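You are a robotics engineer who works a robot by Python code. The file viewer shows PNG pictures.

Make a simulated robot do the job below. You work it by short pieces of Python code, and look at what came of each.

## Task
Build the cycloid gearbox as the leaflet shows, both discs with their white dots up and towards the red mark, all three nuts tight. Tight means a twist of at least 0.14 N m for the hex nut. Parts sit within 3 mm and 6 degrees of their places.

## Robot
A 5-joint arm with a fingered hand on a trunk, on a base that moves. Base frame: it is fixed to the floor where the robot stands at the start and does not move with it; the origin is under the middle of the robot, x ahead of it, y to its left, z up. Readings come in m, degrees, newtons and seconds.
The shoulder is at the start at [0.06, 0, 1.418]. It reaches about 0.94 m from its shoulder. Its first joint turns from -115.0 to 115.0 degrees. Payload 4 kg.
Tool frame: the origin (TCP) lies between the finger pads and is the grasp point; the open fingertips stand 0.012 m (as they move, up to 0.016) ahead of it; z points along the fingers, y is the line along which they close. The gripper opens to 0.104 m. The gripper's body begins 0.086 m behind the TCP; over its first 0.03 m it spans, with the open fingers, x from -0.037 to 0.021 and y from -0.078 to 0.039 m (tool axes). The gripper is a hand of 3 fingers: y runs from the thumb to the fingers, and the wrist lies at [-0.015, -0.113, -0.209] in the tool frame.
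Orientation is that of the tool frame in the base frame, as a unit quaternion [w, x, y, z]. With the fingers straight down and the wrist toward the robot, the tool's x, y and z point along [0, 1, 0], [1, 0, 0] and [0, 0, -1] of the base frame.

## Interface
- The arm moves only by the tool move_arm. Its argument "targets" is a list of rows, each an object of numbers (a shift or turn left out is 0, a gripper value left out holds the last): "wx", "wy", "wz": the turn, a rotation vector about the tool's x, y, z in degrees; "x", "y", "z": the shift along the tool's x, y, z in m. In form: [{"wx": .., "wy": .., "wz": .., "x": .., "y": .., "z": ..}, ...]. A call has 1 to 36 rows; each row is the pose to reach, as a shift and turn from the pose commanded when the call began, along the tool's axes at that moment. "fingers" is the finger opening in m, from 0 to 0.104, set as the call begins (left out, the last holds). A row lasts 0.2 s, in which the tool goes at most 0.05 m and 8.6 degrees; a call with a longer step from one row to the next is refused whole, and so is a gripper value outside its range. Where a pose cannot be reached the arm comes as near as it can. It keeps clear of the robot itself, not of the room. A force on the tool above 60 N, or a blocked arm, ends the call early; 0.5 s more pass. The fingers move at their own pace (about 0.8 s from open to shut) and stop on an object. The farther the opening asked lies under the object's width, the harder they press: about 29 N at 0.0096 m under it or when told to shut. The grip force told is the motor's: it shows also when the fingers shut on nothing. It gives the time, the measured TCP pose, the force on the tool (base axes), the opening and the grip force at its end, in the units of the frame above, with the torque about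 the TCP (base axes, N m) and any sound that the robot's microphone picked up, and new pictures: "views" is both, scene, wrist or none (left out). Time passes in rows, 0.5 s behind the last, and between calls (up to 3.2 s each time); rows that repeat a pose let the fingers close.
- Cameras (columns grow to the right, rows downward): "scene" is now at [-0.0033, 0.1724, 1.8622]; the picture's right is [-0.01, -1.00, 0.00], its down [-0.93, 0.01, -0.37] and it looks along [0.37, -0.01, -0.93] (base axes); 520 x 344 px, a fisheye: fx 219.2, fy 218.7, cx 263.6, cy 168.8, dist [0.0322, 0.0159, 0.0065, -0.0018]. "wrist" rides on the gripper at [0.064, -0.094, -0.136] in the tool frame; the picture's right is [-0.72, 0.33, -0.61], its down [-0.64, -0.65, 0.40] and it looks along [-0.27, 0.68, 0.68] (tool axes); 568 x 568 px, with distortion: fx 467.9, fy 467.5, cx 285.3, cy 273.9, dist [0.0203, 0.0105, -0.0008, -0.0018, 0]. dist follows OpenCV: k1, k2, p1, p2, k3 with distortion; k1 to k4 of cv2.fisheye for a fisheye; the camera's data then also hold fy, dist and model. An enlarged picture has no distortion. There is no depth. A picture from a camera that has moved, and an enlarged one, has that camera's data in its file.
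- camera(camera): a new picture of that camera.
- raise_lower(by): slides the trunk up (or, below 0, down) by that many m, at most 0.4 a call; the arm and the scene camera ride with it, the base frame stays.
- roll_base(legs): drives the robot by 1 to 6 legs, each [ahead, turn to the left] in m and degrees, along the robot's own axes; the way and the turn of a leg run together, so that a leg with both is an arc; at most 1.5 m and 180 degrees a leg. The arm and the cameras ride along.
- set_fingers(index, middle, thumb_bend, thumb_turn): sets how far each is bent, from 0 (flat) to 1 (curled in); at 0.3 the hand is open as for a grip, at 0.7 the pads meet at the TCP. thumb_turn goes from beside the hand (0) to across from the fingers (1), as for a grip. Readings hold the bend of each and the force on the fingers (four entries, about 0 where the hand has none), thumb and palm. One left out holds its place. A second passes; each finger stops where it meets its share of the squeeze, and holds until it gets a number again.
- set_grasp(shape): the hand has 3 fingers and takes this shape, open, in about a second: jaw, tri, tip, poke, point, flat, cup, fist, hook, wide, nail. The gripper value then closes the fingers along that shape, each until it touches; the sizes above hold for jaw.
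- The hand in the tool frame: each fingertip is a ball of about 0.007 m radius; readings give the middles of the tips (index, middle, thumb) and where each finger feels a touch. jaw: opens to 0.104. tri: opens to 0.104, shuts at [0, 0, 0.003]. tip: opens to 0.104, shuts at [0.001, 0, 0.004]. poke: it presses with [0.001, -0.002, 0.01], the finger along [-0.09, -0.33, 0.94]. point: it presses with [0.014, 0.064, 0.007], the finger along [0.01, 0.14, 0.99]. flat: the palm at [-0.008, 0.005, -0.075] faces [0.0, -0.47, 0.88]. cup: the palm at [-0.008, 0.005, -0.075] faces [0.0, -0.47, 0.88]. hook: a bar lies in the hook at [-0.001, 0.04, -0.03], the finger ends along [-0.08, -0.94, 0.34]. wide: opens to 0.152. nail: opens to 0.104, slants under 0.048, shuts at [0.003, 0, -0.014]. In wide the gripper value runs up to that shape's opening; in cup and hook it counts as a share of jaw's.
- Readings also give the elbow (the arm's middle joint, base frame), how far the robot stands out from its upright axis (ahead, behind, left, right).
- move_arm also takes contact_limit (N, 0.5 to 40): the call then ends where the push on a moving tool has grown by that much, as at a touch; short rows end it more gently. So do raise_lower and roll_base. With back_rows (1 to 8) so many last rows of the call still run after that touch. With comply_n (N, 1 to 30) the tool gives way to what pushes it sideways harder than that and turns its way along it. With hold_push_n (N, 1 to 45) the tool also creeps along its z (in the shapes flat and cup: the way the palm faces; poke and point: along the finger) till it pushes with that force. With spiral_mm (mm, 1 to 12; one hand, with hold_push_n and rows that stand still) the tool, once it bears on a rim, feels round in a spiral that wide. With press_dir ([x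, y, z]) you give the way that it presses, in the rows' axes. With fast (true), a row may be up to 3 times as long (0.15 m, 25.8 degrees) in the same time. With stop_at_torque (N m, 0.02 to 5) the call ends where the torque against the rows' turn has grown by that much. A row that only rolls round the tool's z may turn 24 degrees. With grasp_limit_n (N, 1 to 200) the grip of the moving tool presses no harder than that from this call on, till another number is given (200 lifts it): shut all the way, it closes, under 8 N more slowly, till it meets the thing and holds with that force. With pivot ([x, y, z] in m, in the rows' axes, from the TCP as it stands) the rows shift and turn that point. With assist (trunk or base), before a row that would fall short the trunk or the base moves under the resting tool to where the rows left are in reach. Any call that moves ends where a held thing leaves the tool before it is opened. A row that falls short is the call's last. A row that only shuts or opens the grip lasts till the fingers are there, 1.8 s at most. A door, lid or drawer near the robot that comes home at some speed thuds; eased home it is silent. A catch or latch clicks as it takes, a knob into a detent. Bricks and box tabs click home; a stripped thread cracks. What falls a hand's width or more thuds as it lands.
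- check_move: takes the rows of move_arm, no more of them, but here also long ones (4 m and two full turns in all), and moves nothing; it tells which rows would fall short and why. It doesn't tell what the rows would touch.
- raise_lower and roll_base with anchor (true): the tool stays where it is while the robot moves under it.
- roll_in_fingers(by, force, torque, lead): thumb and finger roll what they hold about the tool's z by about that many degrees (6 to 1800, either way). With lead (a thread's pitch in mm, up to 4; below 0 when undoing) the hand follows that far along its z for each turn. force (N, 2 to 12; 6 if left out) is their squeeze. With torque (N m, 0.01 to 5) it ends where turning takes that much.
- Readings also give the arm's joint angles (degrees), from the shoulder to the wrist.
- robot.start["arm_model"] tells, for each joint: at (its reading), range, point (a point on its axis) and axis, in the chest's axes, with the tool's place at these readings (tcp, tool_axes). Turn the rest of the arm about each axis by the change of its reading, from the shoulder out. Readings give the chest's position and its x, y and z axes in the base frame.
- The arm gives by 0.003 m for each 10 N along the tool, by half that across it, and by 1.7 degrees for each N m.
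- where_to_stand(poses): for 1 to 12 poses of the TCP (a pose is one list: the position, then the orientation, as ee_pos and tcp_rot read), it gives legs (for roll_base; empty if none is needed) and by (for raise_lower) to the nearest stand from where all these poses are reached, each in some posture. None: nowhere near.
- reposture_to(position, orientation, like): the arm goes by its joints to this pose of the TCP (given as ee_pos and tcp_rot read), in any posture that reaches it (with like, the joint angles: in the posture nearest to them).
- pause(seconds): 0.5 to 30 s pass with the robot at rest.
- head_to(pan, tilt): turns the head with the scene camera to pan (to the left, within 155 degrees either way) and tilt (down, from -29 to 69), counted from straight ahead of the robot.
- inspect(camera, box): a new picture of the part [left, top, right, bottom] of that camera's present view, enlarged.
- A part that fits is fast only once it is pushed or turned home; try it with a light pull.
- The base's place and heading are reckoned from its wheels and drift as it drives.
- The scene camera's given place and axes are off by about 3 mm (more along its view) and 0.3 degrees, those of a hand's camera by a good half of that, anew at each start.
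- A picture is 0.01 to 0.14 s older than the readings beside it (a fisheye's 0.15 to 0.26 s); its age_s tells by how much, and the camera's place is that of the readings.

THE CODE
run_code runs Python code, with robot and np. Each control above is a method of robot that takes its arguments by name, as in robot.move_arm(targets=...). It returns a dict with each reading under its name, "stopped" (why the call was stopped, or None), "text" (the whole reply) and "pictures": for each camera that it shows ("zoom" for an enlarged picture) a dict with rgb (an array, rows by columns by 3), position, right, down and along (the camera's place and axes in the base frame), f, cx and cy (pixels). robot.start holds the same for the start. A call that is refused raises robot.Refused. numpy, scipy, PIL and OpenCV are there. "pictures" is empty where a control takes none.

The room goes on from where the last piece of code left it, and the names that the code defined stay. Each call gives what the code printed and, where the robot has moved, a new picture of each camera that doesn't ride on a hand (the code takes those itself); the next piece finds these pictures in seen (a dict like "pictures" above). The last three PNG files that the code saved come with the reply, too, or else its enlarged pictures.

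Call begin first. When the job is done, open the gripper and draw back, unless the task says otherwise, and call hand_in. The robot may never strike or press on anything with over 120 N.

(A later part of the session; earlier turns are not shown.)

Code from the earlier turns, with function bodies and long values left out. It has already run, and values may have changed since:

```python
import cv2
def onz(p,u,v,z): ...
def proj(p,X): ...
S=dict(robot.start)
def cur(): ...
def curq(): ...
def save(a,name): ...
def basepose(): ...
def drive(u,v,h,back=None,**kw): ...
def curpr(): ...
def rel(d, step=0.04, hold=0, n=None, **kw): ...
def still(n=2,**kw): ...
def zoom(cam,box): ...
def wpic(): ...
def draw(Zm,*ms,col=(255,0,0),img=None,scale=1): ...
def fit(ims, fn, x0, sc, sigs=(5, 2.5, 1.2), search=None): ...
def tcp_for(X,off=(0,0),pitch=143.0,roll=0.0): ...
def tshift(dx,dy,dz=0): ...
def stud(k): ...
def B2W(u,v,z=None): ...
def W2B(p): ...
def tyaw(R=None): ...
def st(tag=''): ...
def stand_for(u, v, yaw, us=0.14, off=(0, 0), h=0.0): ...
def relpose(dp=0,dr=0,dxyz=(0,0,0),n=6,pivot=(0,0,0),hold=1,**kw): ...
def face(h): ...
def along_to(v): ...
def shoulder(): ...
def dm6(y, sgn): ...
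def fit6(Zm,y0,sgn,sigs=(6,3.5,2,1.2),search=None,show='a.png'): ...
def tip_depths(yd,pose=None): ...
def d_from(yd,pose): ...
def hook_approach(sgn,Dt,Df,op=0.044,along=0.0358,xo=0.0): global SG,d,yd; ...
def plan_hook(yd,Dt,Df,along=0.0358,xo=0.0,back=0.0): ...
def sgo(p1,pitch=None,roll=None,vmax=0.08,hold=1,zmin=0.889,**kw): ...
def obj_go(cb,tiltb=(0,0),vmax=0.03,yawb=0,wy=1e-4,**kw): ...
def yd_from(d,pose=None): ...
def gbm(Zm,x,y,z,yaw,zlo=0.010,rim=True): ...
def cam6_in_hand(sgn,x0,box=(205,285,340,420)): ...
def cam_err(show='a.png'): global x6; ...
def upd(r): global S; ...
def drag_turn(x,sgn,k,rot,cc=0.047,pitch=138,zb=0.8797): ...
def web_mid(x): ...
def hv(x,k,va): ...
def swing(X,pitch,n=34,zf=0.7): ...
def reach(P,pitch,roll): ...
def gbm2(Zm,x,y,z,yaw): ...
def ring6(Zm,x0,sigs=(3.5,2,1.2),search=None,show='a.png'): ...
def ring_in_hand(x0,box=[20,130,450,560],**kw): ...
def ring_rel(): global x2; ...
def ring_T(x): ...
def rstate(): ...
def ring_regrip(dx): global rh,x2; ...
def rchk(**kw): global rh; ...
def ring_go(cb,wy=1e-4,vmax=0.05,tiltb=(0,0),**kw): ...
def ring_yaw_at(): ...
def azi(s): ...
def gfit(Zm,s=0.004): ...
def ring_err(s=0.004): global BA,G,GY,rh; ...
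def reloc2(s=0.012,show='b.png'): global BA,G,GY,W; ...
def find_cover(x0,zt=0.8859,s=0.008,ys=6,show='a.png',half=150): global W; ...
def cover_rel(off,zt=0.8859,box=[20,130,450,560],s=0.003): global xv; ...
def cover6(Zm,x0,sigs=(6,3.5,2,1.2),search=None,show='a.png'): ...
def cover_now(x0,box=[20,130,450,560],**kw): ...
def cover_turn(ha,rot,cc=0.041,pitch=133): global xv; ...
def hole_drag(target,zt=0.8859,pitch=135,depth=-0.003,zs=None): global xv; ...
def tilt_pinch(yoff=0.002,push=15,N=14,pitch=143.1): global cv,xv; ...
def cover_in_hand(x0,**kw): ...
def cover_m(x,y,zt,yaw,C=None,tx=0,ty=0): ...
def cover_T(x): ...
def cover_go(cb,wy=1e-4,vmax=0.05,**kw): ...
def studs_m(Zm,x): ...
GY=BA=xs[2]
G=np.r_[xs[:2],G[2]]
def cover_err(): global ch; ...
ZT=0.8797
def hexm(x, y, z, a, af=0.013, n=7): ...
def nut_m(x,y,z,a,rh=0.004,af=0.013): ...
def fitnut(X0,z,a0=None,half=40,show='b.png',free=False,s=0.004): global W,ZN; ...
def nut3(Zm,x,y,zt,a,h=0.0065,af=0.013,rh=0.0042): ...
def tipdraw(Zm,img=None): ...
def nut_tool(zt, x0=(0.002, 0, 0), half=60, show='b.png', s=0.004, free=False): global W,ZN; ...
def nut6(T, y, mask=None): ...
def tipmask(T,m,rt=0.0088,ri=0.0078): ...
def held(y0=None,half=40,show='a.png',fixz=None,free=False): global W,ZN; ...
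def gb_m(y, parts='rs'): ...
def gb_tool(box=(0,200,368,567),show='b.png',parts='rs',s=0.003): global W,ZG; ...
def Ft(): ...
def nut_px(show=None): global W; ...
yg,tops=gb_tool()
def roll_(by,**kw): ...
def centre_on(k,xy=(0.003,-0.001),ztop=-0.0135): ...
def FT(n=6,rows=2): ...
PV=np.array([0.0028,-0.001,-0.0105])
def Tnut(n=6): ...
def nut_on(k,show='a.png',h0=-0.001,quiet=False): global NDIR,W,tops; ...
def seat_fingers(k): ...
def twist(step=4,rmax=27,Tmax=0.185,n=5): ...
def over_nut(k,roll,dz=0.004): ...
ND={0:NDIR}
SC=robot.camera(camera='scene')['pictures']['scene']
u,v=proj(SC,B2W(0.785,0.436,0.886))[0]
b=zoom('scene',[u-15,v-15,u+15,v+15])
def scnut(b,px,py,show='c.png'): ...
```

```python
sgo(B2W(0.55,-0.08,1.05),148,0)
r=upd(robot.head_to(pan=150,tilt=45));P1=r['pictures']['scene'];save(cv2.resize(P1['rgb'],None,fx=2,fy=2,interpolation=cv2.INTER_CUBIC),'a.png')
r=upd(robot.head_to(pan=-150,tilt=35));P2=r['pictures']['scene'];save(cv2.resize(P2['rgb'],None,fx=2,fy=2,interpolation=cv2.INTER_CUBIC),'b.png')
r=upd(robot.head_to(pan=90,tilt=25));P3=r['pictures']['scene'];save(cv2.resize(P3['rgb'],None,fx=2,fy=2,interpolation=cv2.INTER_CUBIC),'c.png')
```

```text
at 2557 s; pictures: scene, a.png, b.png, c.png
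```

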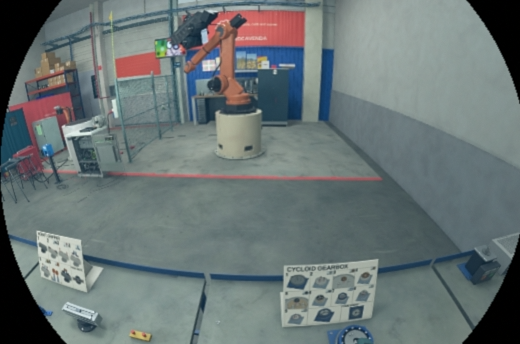

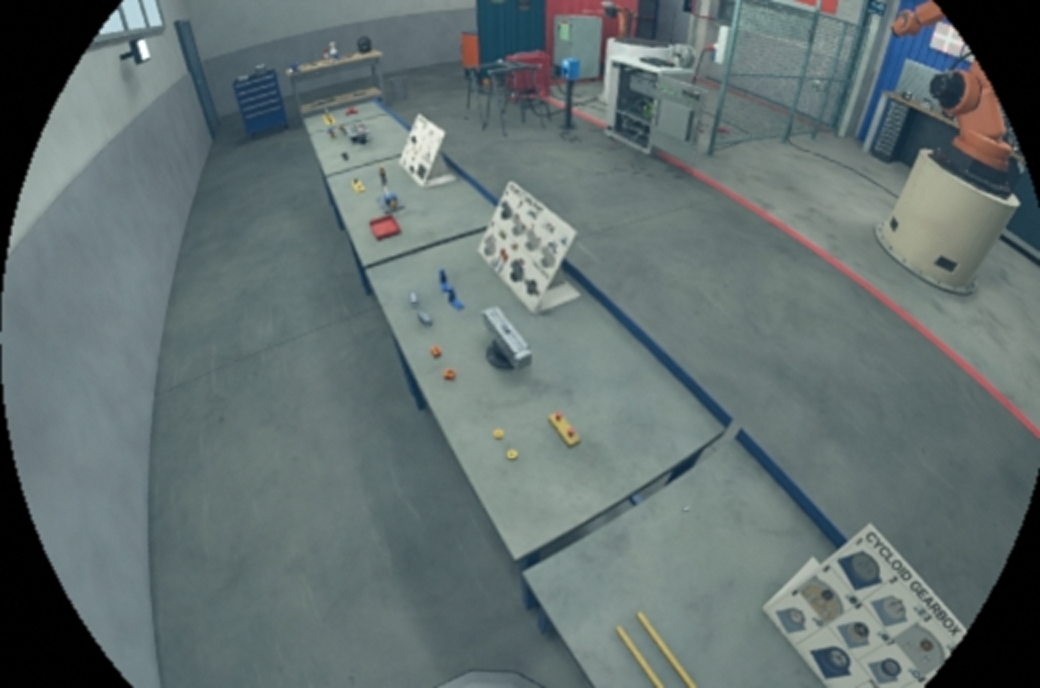

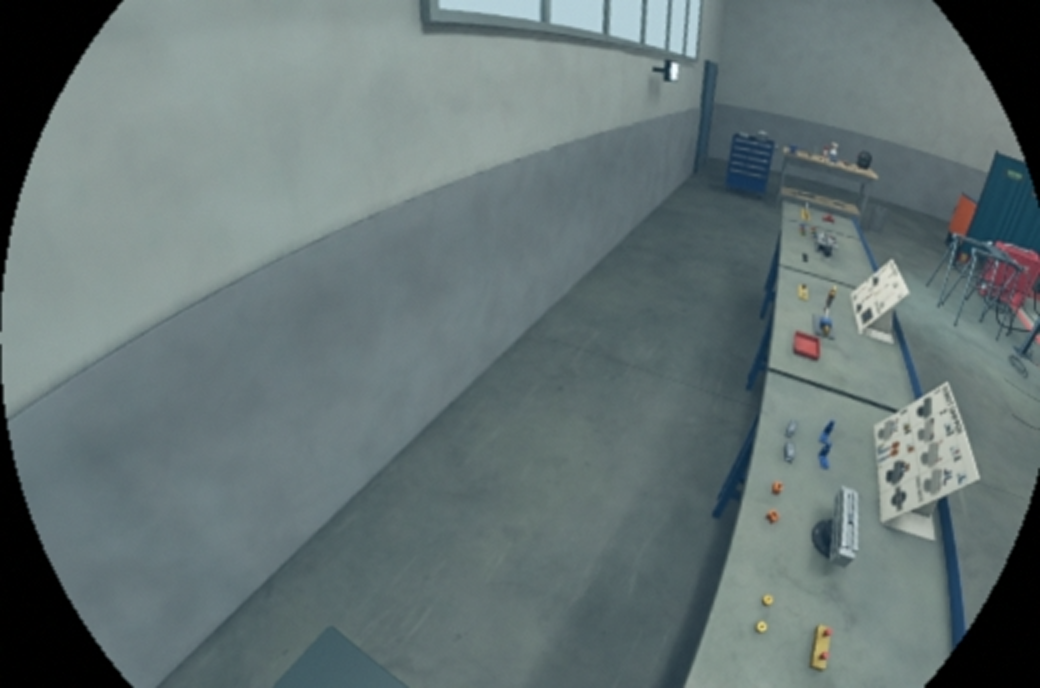

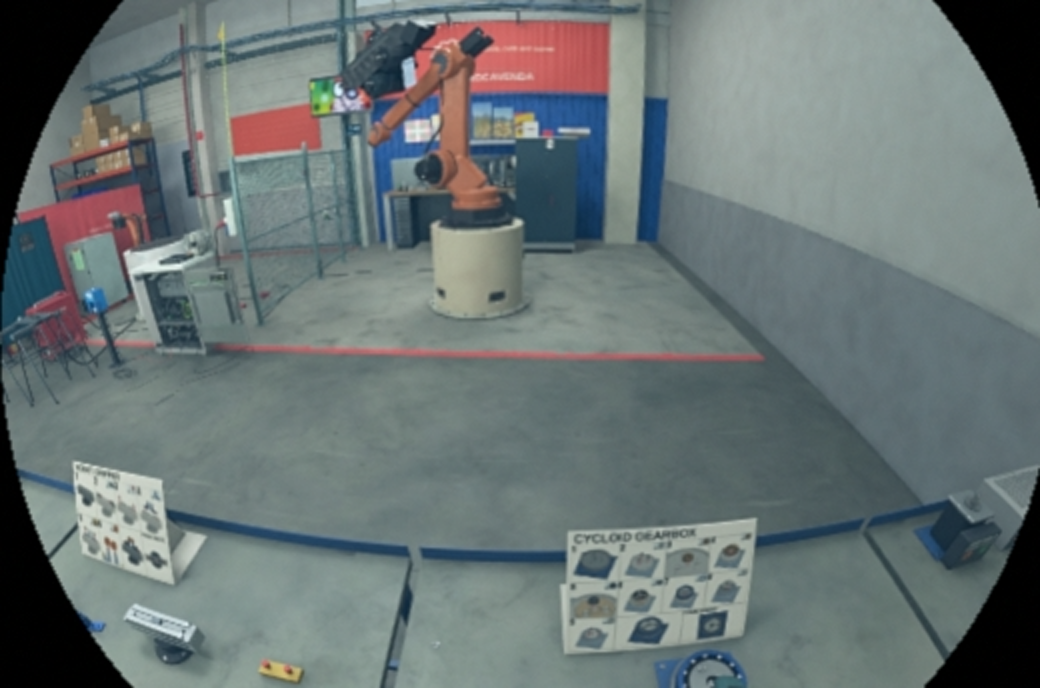

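```python
upd(robot.head_to(pan=0,tilt=68))
c,r_=stand_for(0.781,0.43,-14.4,us=0.07,h=-90,off=(0.003,0));print(c,r_)
face(-90);along_to(c[1]);print(shoulder())
sgo(B2W(0.78,0.43,1.0),143,0,vmax=0.12)
sgo(B2W(0.78,0.43,0.92),143,0)
W=wpic();save(W['rgb'],'a.png');st();print(tyaw()-GY)
```

```text
[0.07  0.654] 0.7294402900911097
base [  0.0589   0.6458 -88.7502] None
[0.0574 0.5867 1.3609]
 z 0.9217 mF None op 0.0289 gf 0.0 ff [0.0, 0.0, 0.0, 0.0, 0.1] touch None tips [[0.002, 0.0227, -0.0139], [0.0024, -0.0231, -0.0148]]
-13.702962937471927
at 2567 s; pictures: scene, a.png
```

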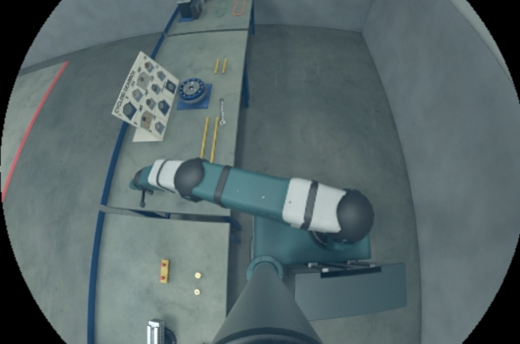

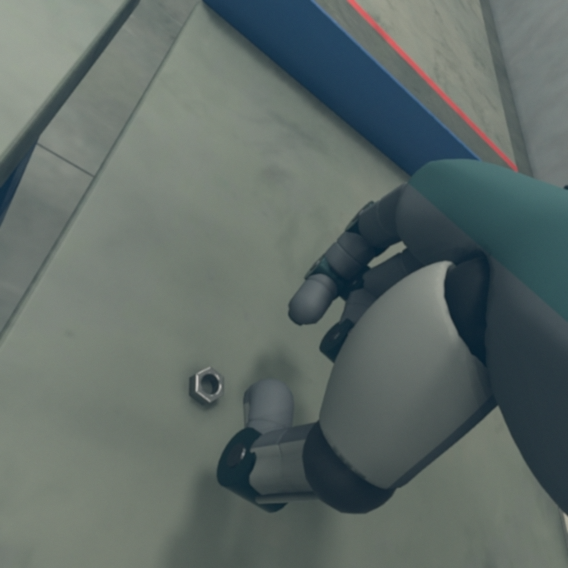

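```python
still(4,fingers=0.023)
X=onz(W,209,384,ZT+0.0065)
x,t=fitnut(X,ZT+0.0065)
sgo(tcp_for(np.r_[x[:2],0.886],(0.0025,-0.0005)),143,0,zmin=0.88,vmax=0.04)
y=nut_tool(cur()[0][2]-ZT-0.0065,x0=(0.0025,0,0),show='a.png')
rel(tshift(y[0]-0.0028,y[1]+0.0005,-0.008),n=2,hold=1)
r=rel([0,0,-0.009],n=6,contact_limit=3.2);still(2);st()
y=nut_tool(-0.0135)
```

```text
nut bench [0.7788 0.4354] flat -14.0 rel.tool yaw -0.3 tool mm [ 6.857  -3.2696 35.7   ] score 0.234 []
nut in tool mm [1.6176 0.7758] rel yaw -1.7 score 0.154
STOP stopped in row 5: the force on the tool changed by as much as was asked; the commanded pose now lies on the row's line, as far along as the tool got
 z 0.8745 mF [0.03, 0.0, 1.72] op 0.0237 gf 0.0 ff [1.6, 0.0, 0.1, 0.0, 0.1] touch [[0.006, 0.0154, -0.0054], None, None] tips [[0.0017, 0.0189, -0.0145], [0.0023, -0.0205, -0.0149]]
nut in tool mm [ 3.0371 -1.5199] rel yaw -1.3 score 0.2
at 2574 s; pictures: scene, a.png, b.png
```

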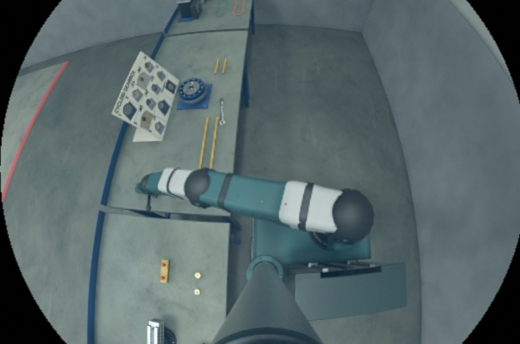

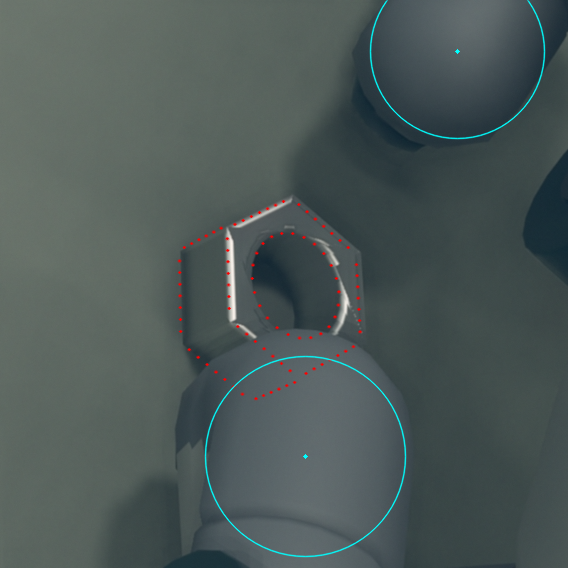

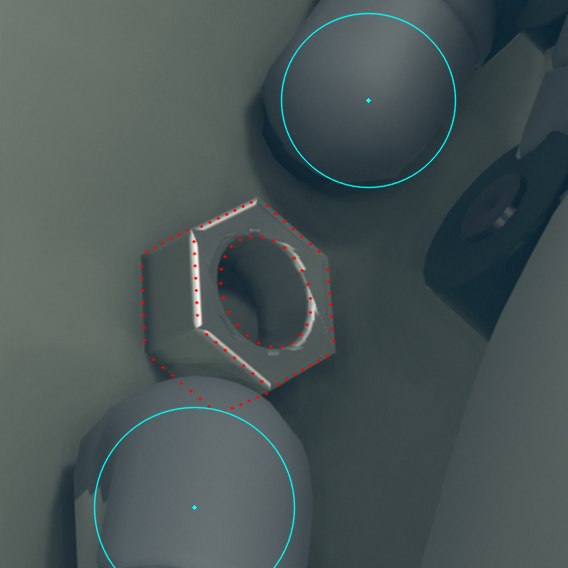

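```python
r=still(8,fingers=0.0,grasp_limit_n=5,hold_push_n=3);st();print(r['stopped'])
r=rel([0,0,0.024],n=4,hold=1);st()
yh=held([0.0035,0.0019,0.0095,0,0,0])
```

```text
z 0.8729 mF [-0.63, -0.07, 3.5] op 0.0092 gf 5.5 ff [7.4, 0.0, 0.0, 0.0, 5.3] touch [[0.0034, 0.0081, -0.0099], None, [0.0025, -0.0077, -0.0125]] tips [[0.0038, 0.0095, -0.0145], [0.0029, -0.0136, -0.0153]]
None
 z 0.8962 mF None op 0.0075 gf 4.6 ff [4.1, 0.0, 0.0, 0.1, 3.9] touch [[0.0007, 0.0048, -0.0106], None, [0.0016, -0.0087, -0.011]] tips [[0.0028, 0.0091, -0.013], [0.0021, -0.0141, -0.0153]]
level fit: tool x,y mm 2.8460022940735787 -1.1415223262553553 yaw 1.976011419985952 0.14998883571304286 | tilt fit 2.549678834374704 -1.4883523147177113 [0.6717 3.3952 3.0053] 0.1961041272162212
at 2578 s; pictures: scene, a.png
```

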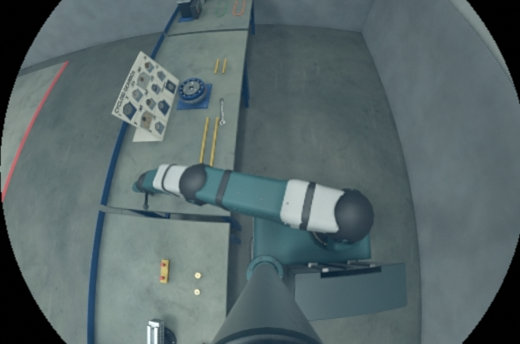

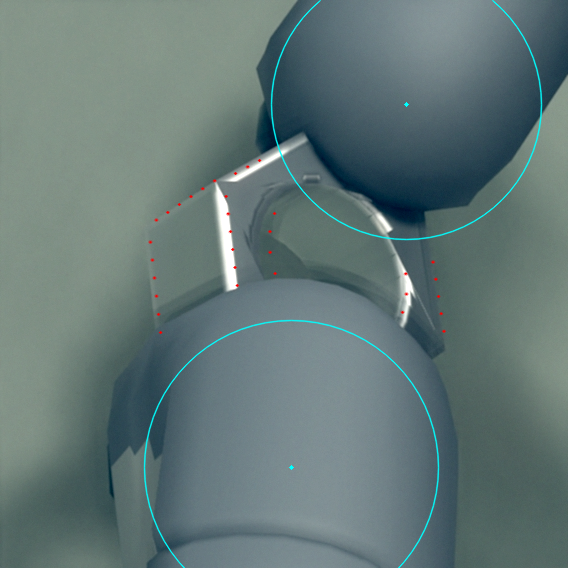

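```python
p=cur()[0];sgo(np.r_[p[:2],0.98],143,0)
sgo(B2W(0.58,0.43,1.045),148,0,vmax=0.1);st()
face(-90);along_to(0.06);st();print(shoulder())
sgo(B2W(0.585,-0.14,1.04),152)
reloc2(s=0.016);print(basepose(),shoulder(),curq())
```

```text
z 1.0457 mF None op 0.0076 gf 4.9 ff [5.5, 0.0, 0.0, 0.0, 5.6] touch [[0.0006, 0.0039, -0.0092], None, [0.0023, -0.0084, -0.0118]] tips [[0.0031, 0.0101, -0.0143], [0.0029, -0.0145, -0.0155]]
base [  0.0599   0.0585 -90.1502] None
 z 1.0462 mF None op 0.0075 gf 5.0 ff [5.3, 0.1, 0.0, 0.1, 5.4] touch [[0.0008, 0.0054, -0.0087], None, [0.0013, -0.0083, -0.0116]] tips [[0.0035, 0.0096, -0.0148], [0.0029, -0.0145, -0.0155]]
[ 0.0571 -0.0026  1.361 ]
reloc [-3.522  -1.7149] 0.2095306521036271 0.20575946852386137
[  0.0646   0.0611 -90.3598] [ 0.0615 -0.0006  1.361 ] [-74.2  47.1 106.3  -1.1   0.3]
at 2589 s; pictures: scene, b.png
```

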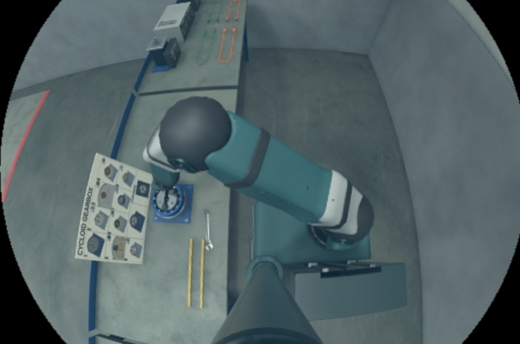

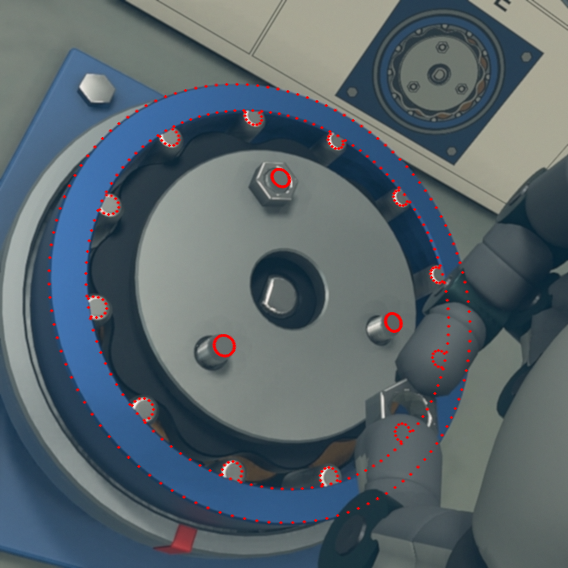

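```python
KS=2;NO=np.array([0.0022,-0.0003,-0.004])
P=tcp_for(np.r_[stud(KS),G[2]+0.037+0.035],NO);sgo(P,143,0,vmax=0.08)
P=tcp_for(np.r_[stud(KS),G[2]+0.037+0.009],NO);sgo(P,143,0,vmax=0.04)
def align(k,gap,zm=0.0073):
    global tops,yh
    yg,tops=gb_tool();yh=held([0.0022,0.0003,zm,0,0,0],half=45)
    nb=np.array([yh[0],-yh[1],-(zm-0.00325)]);e=tops[k]-nb;print('stud - nut bottom (tool mm)',np.round(e*1000,1))
    if gap is not None: rel(tshift(e[0],e[1],-(e[2]-gap)),n=3,hold=2)
    return e
e=align(KS,0.0025);e=align(KS,None);st()
```

```text
gb fit 0.13 d [ 0.309  -0.2623 -1.3618 -0.2223  0.1212  0.6561] tilt [-0.0176  0.7791] stud tops (tool mm) [[59.9, 12.5, 5.7], [41.8, -43.5, 5.4], [2.3, 0.2, 4.9]]
level fit: tool x,y mm 2.8471908514870736 -0.9193048237558765 yaw 2.02820398552417 0.13042623113039525 | tilt fit 2.57867241691761 -1.1399958604967215 [-0.5611  0.7803  3.5727] 0.20985392282244258
stud - nut bottom (tool mm) [-0.3  1.3  8.9]
gb fit 0.121 d [ 0.2529 -1.4255 -1.1816 -0.0673 -0.0856  0.4133] tilt [-0.1829  0.5753] stud tops (tool mm) [[60.6, 10.9, -0.9], [42.3, -45.1, -0.9], [3.0, -1.2, -1.5]]
level fit: tool x,y mm 2.6858311264560033 -0.9564436628487687 yaw 0.8828029303943845 0.1418541810904977 | tilt fit 2.361764661322381 -0.4412843527893762 [ 1.6312 -4.2887  5.5367] 0.2543669876786313
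stud - nut bottom (tool mm) [ 0.6 -0.8  2.6]
 z 0.9651 mF [-0.32, -0.1, -0.06] op 0.0075 gf 4.6 ff [5.0, 0.0, 0.0, 0.1, 5.2] touch [[0.0, 0.0042, -0.0091], None, [0.0003, -0.0091, -0.0099]] tips [[0.0035, 0.0096, -0.0148], [0.0029, -0.0145, -0.0155]]
at 2594 s; pictures: scene, b.png, a.png
```

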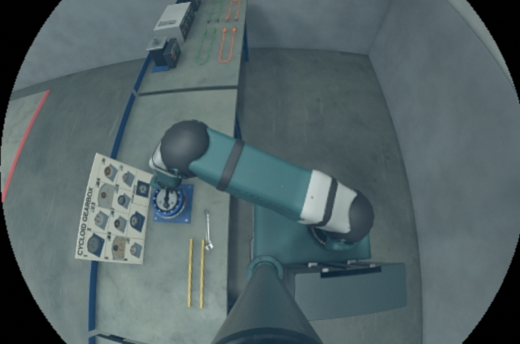

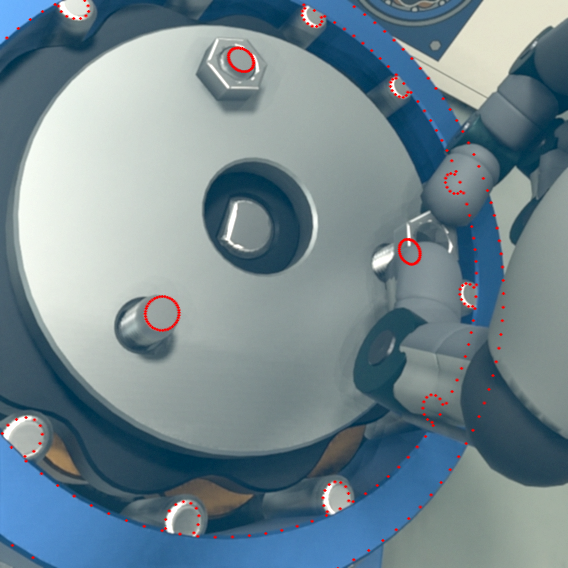

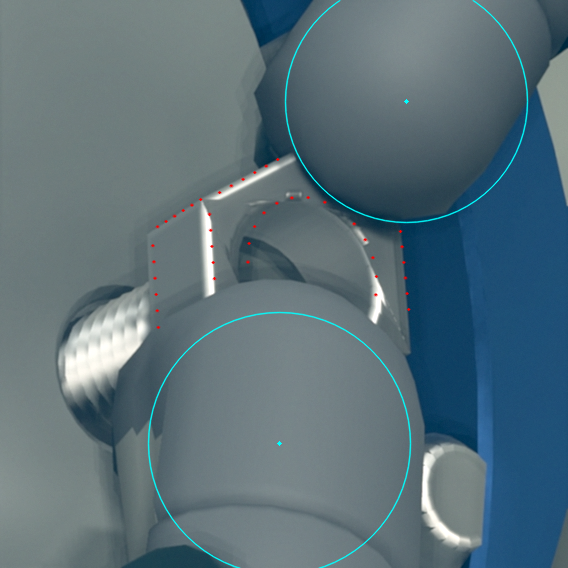

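```python
still(4);F0=np.array(S['mean force'])*0
rel(tshift(0.0003,-0.0005,-0.001),hold=3)
for i in range(7):
    rel([0,0,-0.001],hold=3);print(i,S['ee_pos'][2],np.round(Ft(),2))
    if -Ft()[2]>1.8: break
e=align(KS,None);st()
```

```text
0 0.9635 [-0.13 -0.18 -0.4 ]
1 0.9615 [ 0.48 -0.3  -0.01]
2 0.9613 [0.03 0.13 0.06]
3 0.9601 [-0.39 -0.29  0.31]
4 0.9598 [-0.04  1.22 -2.28]
gb fit 0.114 d [ 0.5762 -0.7913 -1.3454 -0.0495  0.0093  0.5939] tilt [-0.1129  0.7526] stud tops (tool mm) [[59.7, 11.7, -5.4], [41.5, -44.3, -5.5], [2.1, -0.5, -6.1]]
level fit: tool x,y mm 2.237662931860587 -1.3280790208612827 yaw 1.0927367056988064 0.25165442206490474 | tilt fit 2.2008417631132553 -1.5451012023879596 [-0.5021  3.2926  1.234 ] 0.28174488624566635
stud - nut bottom (tool mm) [-0.1  1.  -2.1]
 z 0.9598 mF [1.22, 0.0, 2.28] op 0.0078 gf 5.0 ff [6.8, 0.0, 0.0, 0.0, 5.3] touch [[-0.0002, 0.0041, -0.0083], None, [0.0003, -0.009, -0.0084]] tips [[0.0035, 0.0096, -0.0148], [0.0029, -0.0145, -0.0155]]
at 2601 s; pictures: scene, b.png, a.png
```

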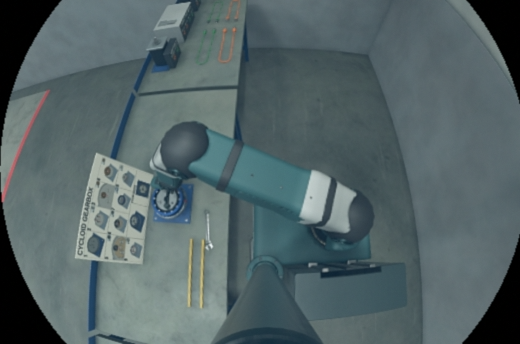

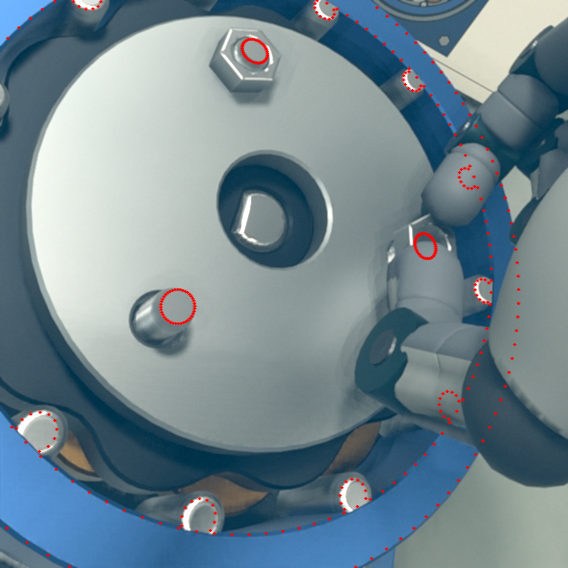

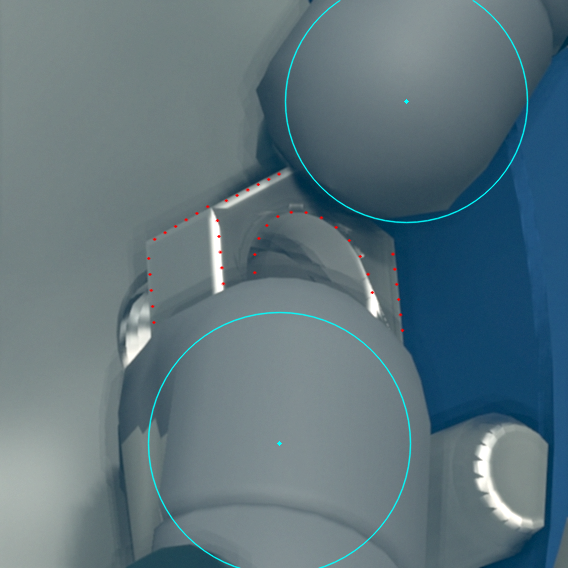

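```python
still(5,fingers=0.023)
a=nut_on(2,h0=0.003,show='c.png')
t=tops[2];rel(tshift(t[0]-0.003,t[1]+0.001,-(t[2]+0.0102)),n=3,hold=2);st()
r=roll_(720,lead=1.25)
a=nut_on(2,h0=0.001)
```

```text
stud top in tool [ 2.1 -0.  -7. ] nut top-stud top 3.53 side 0.58 nut dir -15.8 tool yaw -18.1 rel 2.3 score 0.205
 z 0.9565 mF [-0.03, -0.12, 0.22] op 0.0237 gf 0.1 ff [0.0, 0.1, 0.1, 0.1, 0.0] touch None tips [[0.0027, 0.0187, -0.0139], [0.0027, -0.0203, -0.0152]]
stopped: None ['clock: 2656.0', 'ee_pos: [0.6392, 0.0424, 0.9564]', 'mean force: [0.15, -0.04, 0.48]', 'torque: [-0.01, -0.05, 0.04]', 'opening: 0.0142', 'fingertips: [[0.01, 0.0123, -0.0116], [-0.009, -0.0044, -0.049], [-0.0019, -0.0159, -0.0147]]', 'stops so far: 2, the hardest at 65 N', 'fingers rolled: 720.0', 'strokes: 25']
stud top in tool [ 3.5 -1.9 -9.5] nut top-stud top -1.07 side 0.33 nut dir 6.2 tool yaw -18.1 rel 24.3 score 0.219
at 2656 s; pictures: scene, c.png, b.png, a.png
```

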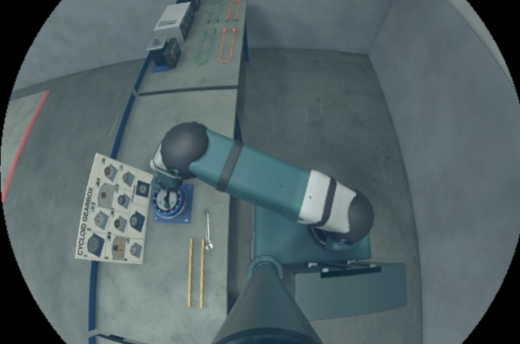

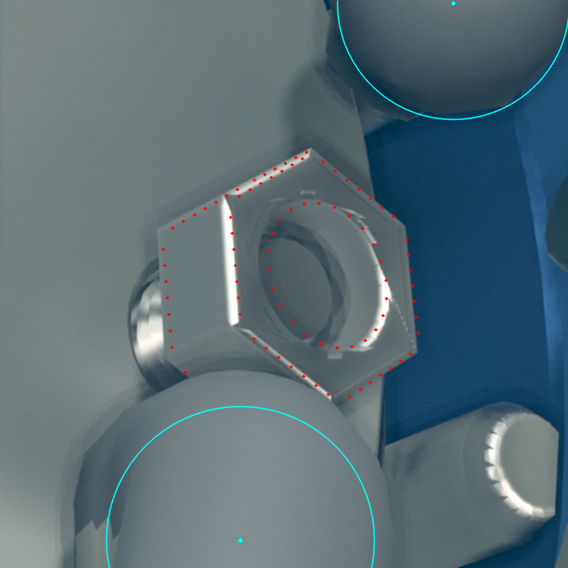

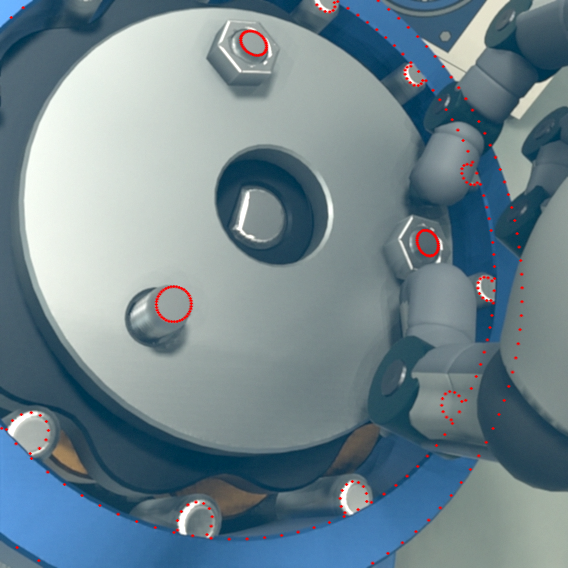

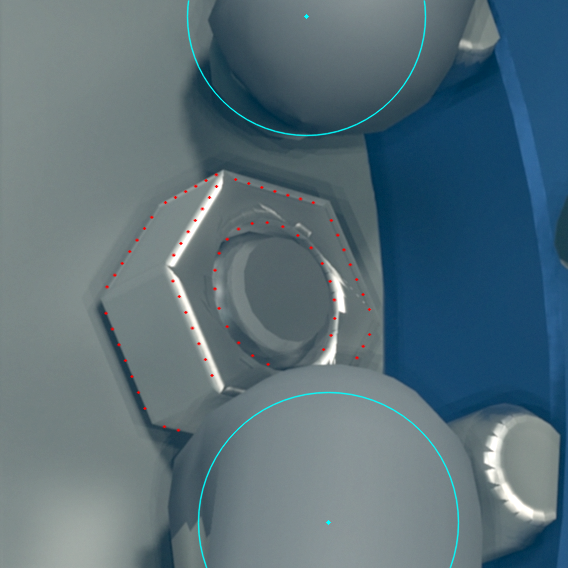

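```python
still(4,fingers=0.023)
t=tops[2];rel(tshift(t[0]-0.003,t[1]+0.001,-(t[2]+0.0125)),n=3,hold=3);st()
r=roll_(360,force=12)
a=nut_on(2)
```

```text
z 0.9526 mF [0.06, 0.08, -0.12] op 0.0227 gf 0.0 ff [0.0, 0.1, 0.0, 0.1, 0.1] touch None tips [[0.0023, 0.0183, -0.0141], [0.0022, -0.0182, -0.0143]]
stopped: it turns too hard, or the strokes slip, at about 0.09 N m ['clock: 2677.7', 'ee_pos: [0.6381, 0.0434, 0.9526]', 'mean force: [0.37, -0.39, 0.68]', 'torque: [0.0, -0.04, 0.01]', 'opening: 0.0183', 'fingertips: [[0.0039, 0.0163, -0.0139], [-0.0076, -0.0034, -0.0481], [0.004, -0.0164, -0.0161]]', 'stops so far: 2, the hardest at 65 N', 'fingers rolled: 276.0', 'strokes: 8', 'stopped: it turns too hard, or the strokes slip, at about 0.09 N m']
stud top in tool [  2.3  -0.3 -12.2] nut top-stud top -1.95 side 0.08 nut dir 29.6 tool yaw -18.1 rel -12.3 score 0.165
at 2678 s; pictures: scene, b.png, a.png
```

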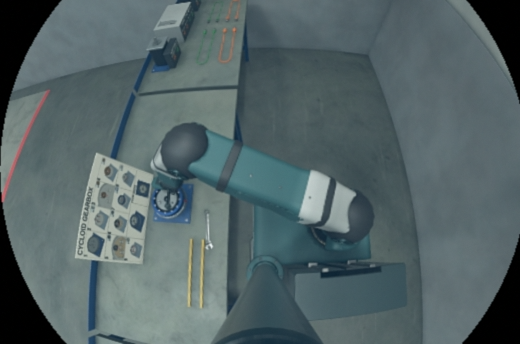

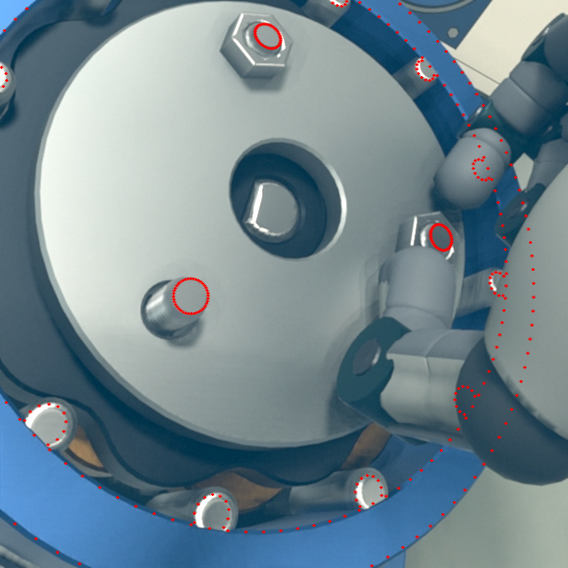

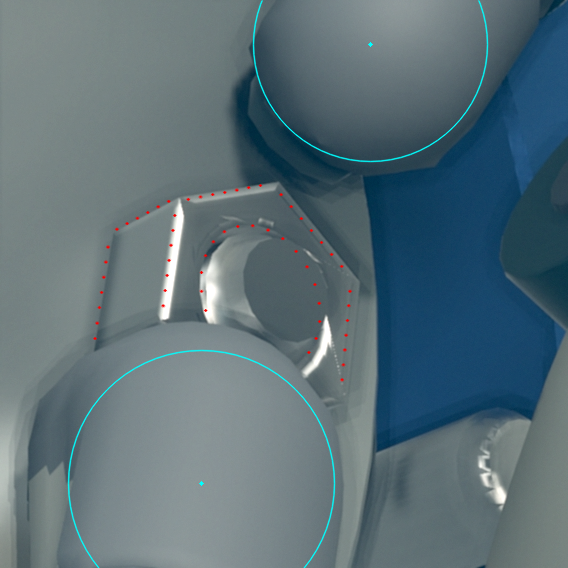

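```python
ND[2]=NDIR
still(4,fingers=0.026);rel([0,0,0.025],n=3,hold=1)
sgo(B2W(0.55,-0.11,1.05),148,0)
s0=W2B(stud(2));c,r_=stand_for(s0[0],s0[1],11,us=0.06,h=-70);print(c,r_)
drive(c[0],c[1],-70)
sgo(B2W(0.585,-0.17,1.04),152)
reloc2(s=0.014);print(basepose(),shoulder(),curq())
a=over_nut(2,-24)
```

```text
[ 0.0395 -0.2454] 0.6015136345927495
legs [[0.0, -4.317], [0.308, 0.0], [0.0, 24.676]]
base [  0.0343  -0.2515 -70.0598] None
reloc [-1.5293 -0.6761] 0.3381522611228007 0.24395357449028227
[  0.0354  -0.2478 -70.3979] [ 0.056  -0.3025  1.3588] [-83.1  47.3 105.8  -1.1   0.1]
stud top in tool [ 5.6  0.3 -1.3] nut top-stud top -2.21 side 0.23 nut dir -29.5 tool yaw 30.9 rel -0.4 score 0.122
stud top in tool [  3.1  -1.4 -11.2] nut top-stud top -2.07 side 0.05 nut dir -29.7 tool yaw 30.9 rel -0.6 score 0.124
at 2694 s; pictures: scene, b.png, a.png
```

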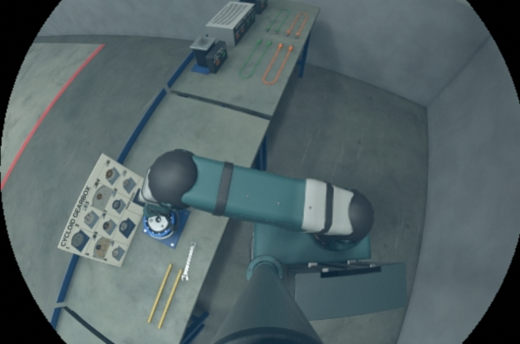

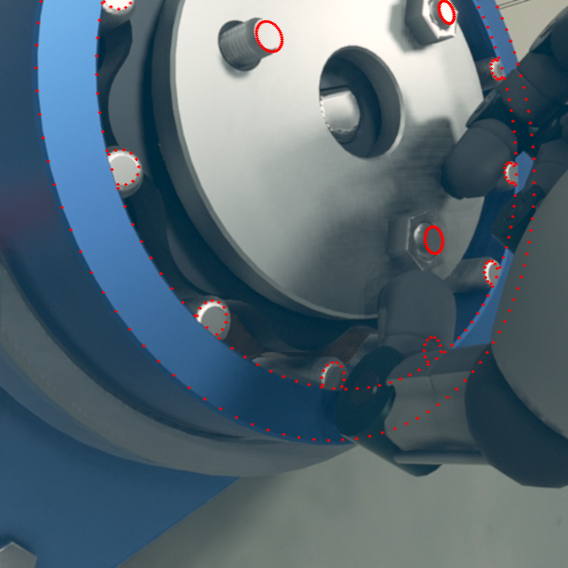

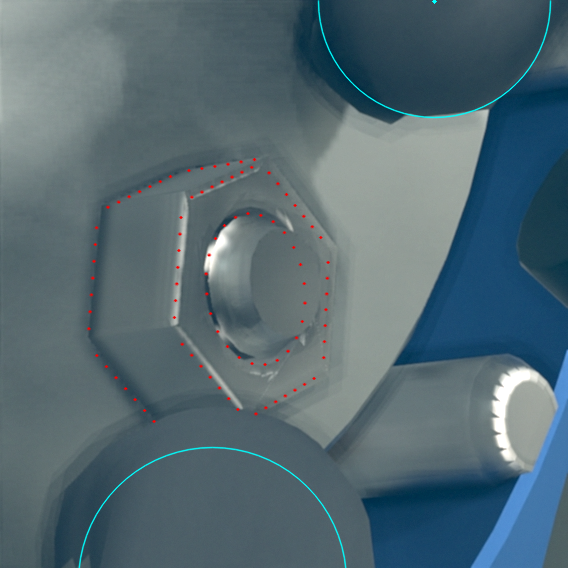

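```python
seat_fingers(2)
still(8,fingers=0.0,grasp_limit_n=29);st()
T=twist(step=4,rmax=29,Tmax=0.2)
print(Tnut(12))
a=nut_on(2)
```

```text
z 0.9549 mF [0.71, 0.09, 1.6] op 0.0266 gf 0.0 ff [0.0, 0.0, 0.1, 0.1, 0.0] touch None tips [[0.0028, 0.0197, -0.0141], [0.0022, -0.0217, -0.0152]]
 z 0.9565 mF [2.1, -0.43, 3.95] op 0.0057 gf 29.5 ff [25.1, 0.1, 0.0, 0.1, 25.5] touch [[-0.0003, 0.0048, -0.0071], None, [0.0011, -0.0079, -0.0081]] tips [[0.0038, 0.0095, -0.0133], [0.0029, -0.0128, -0.0147]]
start T 0.006 [ 2.4 -1.5  5.5]
roll -20.2 yaw 27.8 T 0.021 F [ 3.1 -1.7  5.5] op 0.0048 28.5
(np.float64(0.04390985127251776), array([ 3.5925, -2.1842,  5.6058]))
stud top in tool [  2.4  -0.8 -10.8] nut top-stud top -2.13 side 0.11 nut dir -26.3 tool yaw 27.8 rel 5.9 score 0.163
at 2717 s; pictures: scene, b.png, a.png
```

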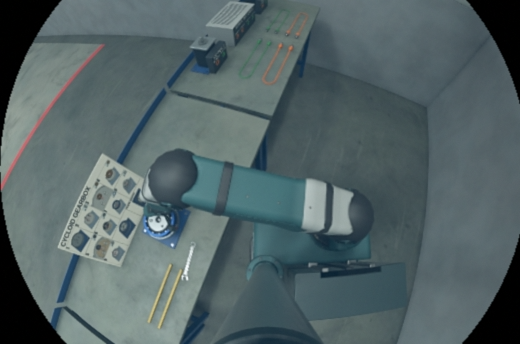

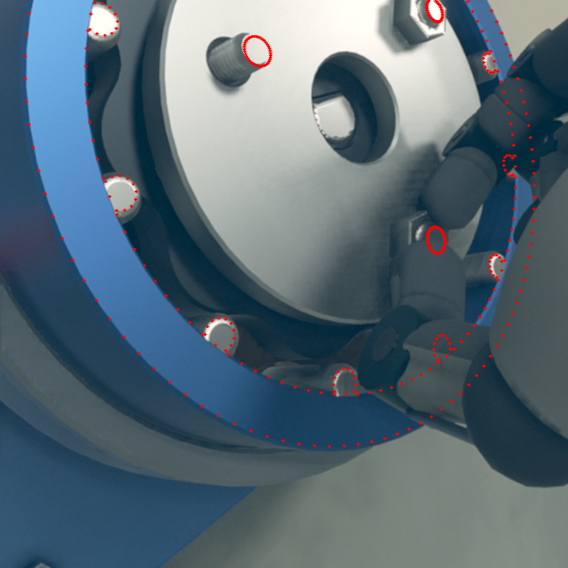

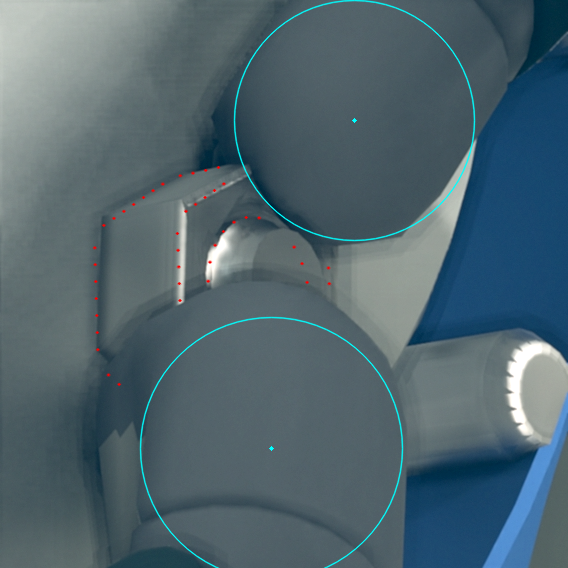

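```python
still(5,fingers=0.023);rel([0,0,0.001],hold=1)
relpose(dr=-15-curpr()[1],pivot=PV,n=3,hold=2)
a=nut_on(2)
seat_fingers(2);a=nut_on(2)
still(8,fingers=0.0,grasp_limit_n=22);st()
```

```text
stud top in tool [  1.8  -1.4 -12.3] nut top-stud top -2.08 side 0.38 nut dir 23.3 tool yaw 23.5 rel -0.2 score 0.126
 z 0.9529 mF [0.78, -0.39, 2.25] op 0.0229 gf 0.0 ff [0.1, 0.1, 0.0, 0.0, 0.1] touch None tips [[0.0031, 0.0179, -0.0137], [0.0016, -0.0191, -0.0146]]
stud top in tool [  2.7  -1.1 -13.1] nut top-stud top -2.04 side 0.17 nut dir 27.8 tool yaw 23.5 rel 4.3 score 0.148
 z 0.9536 mF [1.74, -0.49, 3.84] op 0.0049 gf 21.8 ff [20.2, 0.0, 0.0, 0.0, 19.2] touch [[0.0008, 0.0046, -0.0074], None, [0.0006, -0.0087, -0.0077]] tips [[0.0044, 0.0079, -0.013], [0.0029, -0.0138, -0.0156]]
at 2728 s; pictures: scene, b.png, a.png
```

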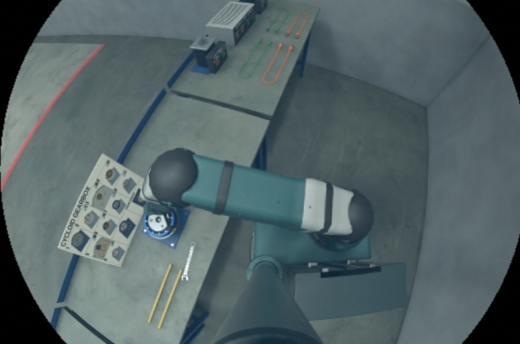

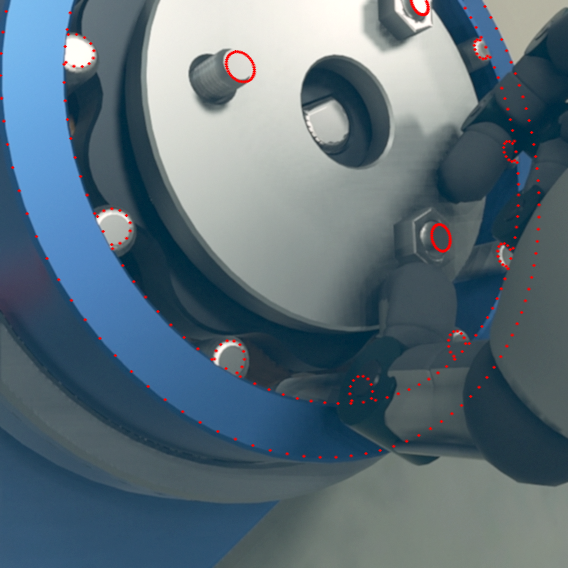

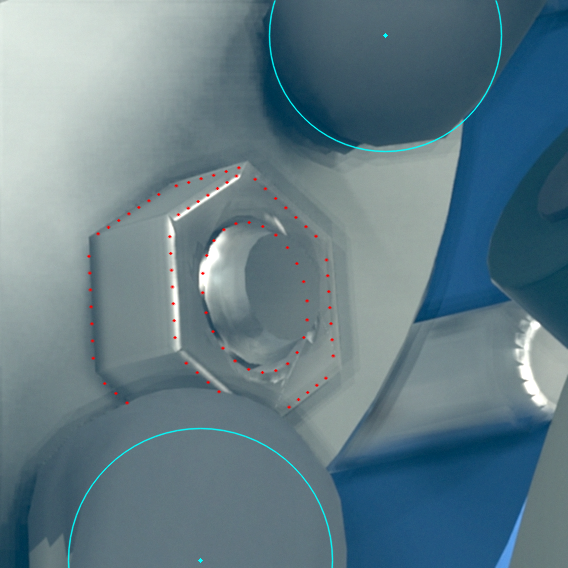

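```python
def twist(step=4,rmax=27,Tmax=0.185,n=5,fz=5):
    T,F=Tnut(n);print('start T',round(T,3),F.round(1));hist=[]
    while curpr()[1]+step<=rmax and T<Tmax and np.linalg.norm(F)<16:
        dxy=np.clip(F[:2]*0.00012,-0.0006,0.0006);dz=np.clip((F[2]-fz)*0.0001,-0.0004,0.0004)
        r=relpose(dr=step,dxyz=(dxy[0],dxy[1],dz),pivot=PV,n=3,hold=2);T,F=Tnut(n)
        print('roll',curpr()[1],'yaw',round(tyaw()-GY,1),'T',round(T,3),'F',F.round(1),'op',S['opening'],S['grasp_force'],'z',S['ee_pos'][2]);hist.append(T)
        if r['stopped'] or S['opening']<0.003: break
    return T
T=twist(step=4,rmax=3,Tmax=0.2)
a=nut_on(2)
```

```text
start T -0.03 [ 2.  -0.8  4.9]
roll -10.9 yaw 19.9 T 0.066 F [ 3.8 -2.8  5.4] op 0.0047 21.9 z 0.9535
roll -6.8 yaw 16.5 T 0.111 F [ 5.4 -5.2  5.5] op 0.0039 21.8 z 0.9552
roll -2.9 yaw 13.0 T 0.147 F [ 3.4 -2.2  5.2] op 0.0043 22.2 z 0.9541
roll 0.9 yaw 9.8 T 0.123 F [ 1.3 -2.2  3.5] op 0.004 22.1 z 0.954
stud top in tool [  4.7  -1.4 -11.9] nut top-stud top -2.37 side 0.48 nut dir 15.8 tool yaw 9.8 rel 6.0 score 0.292
at 2745 s; pictures: scene, b.png, a.png
```

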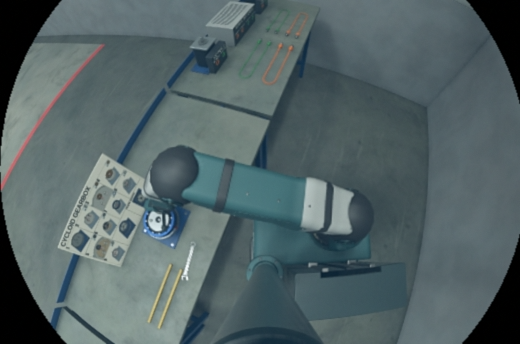

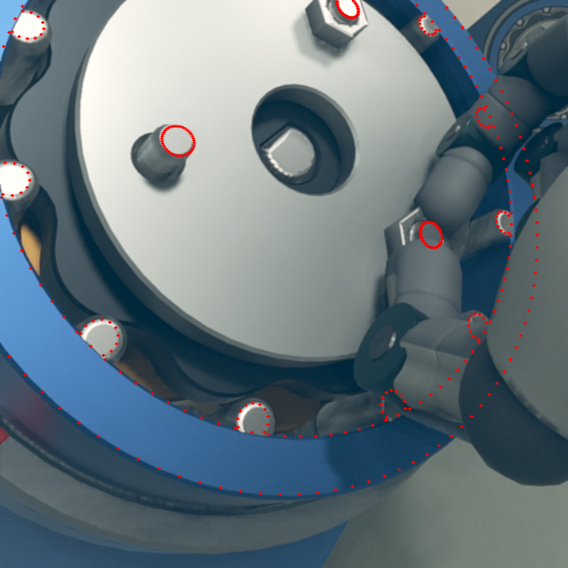

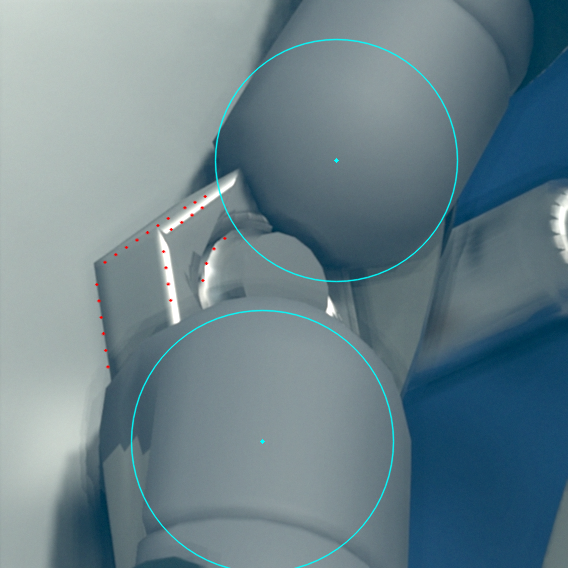

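```python
still(5,fingers=0.023);rel([0,0,0.001],hold=1)
relpose(dr=-4-curpr()[1],pivot=PV,n=3,hold=2)
a=nut_on(2)
seat_fingers(2);a=nut_on(2)
still(8,fingers=0.0,grasp_limit_n=29);st()
T=twist(step=3,rmax=29,Tmax=0.2)
print(Tnut(12))
a=nut_on(2)
```

```text
stud top in tool [  5.4  -1.6 -13. ] nut top-stud top -2.43 side 0.49 nut dir 17.7 tool yaw 13.8 rel 3.9 score 0.188
 z 0.9525 mF [0.43, -0.74, 1.83] op 0.0243 gf 0.0 ff [0.2, 0.0, 0.1, 0.1, 0.0] touch None tips [[0.0027, 0.0189, -0.0139], [0.0017, -0.02, -0.0153]]
stud top in tool [  2.6  -0.6 -14.1] nut top-stud top -2.29 side 0.52 nut dir 17.1 tool yaw 13.9 rel 3.2 score 0.191
 z 0.9533 mF [1.1, -0.56, 4.16] op 0.0049 gf 28.8 ff [25.5, 0.1, 0.0, 0.0, 24.8] touch [[0.0, 0.0049, -0.0068], None, [-0.0009, -0.0076, -0.0076]] tips [[0.004, 0.0089, -0.0129], [0.0031, -0.0128, -0.0148]]
start T -0.017 [ 1.1 -0.4  5.4]
roll -0.9 yaw 11.5 T 0.021 F [1.3 0.  5.1] op 0.0048 29.2 z 0.9534
roll 1.8 yaw 9.3 T 0.101 F [-0.4 -1.2  5.6] op 0.0046 29.1 z 0.9534
roll 4.8 yaw 6.7 T 0.142 F [ 0.4 -2.3  5.4] op 0.0045 29.1 z 0.9535
roll 8.0 yaw 3.9 T 0.149 F [ 2.7 -2.4  4.8] op 0.0043 28.8 z 0.9534
roll 10.7 yaw 1.7 T 0.152 F [ 2.8 -3.1  4.7] op 0.0045 29.2 z 0.9534
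roll 13.6 yaw -0.9 T 0.161 F [ 1.1 -4.5  5.2] op 0.0045 29.1 z 0.9533
roll 17.0 yaw -3.6 T 0.164 F [ 1.  -4.1  5.3] op 0.0038 29.2 z 0.953
roll 19.7 yaw -6.0 T 0.16 F [ 2.1 -1.2  4.7] op 0.0032 29.1 z 0.9529
roll 22.5 yaw -8.3 T 0.133 F [-1.8 -1.1  7.5] op 0.003 28.6 z 0.9527
roll 25.9 yaw -10.9 T 0.069 F [ 1.7 -1.2  5.3] op 0.0006 29.2 z 0.9532
(np.float64(0.06573482223395982), array([ 1.8575, -1.0867,  5.4742]))
stud top in tool [  5.6  -1.4 -11.3] nut top-stud top -2.85 side 0.48 nut dir -0.4 tool yaw -10.9 rel 10.5 score 0.291
at 2802 s; pictures: scene, b.png, a.png
```

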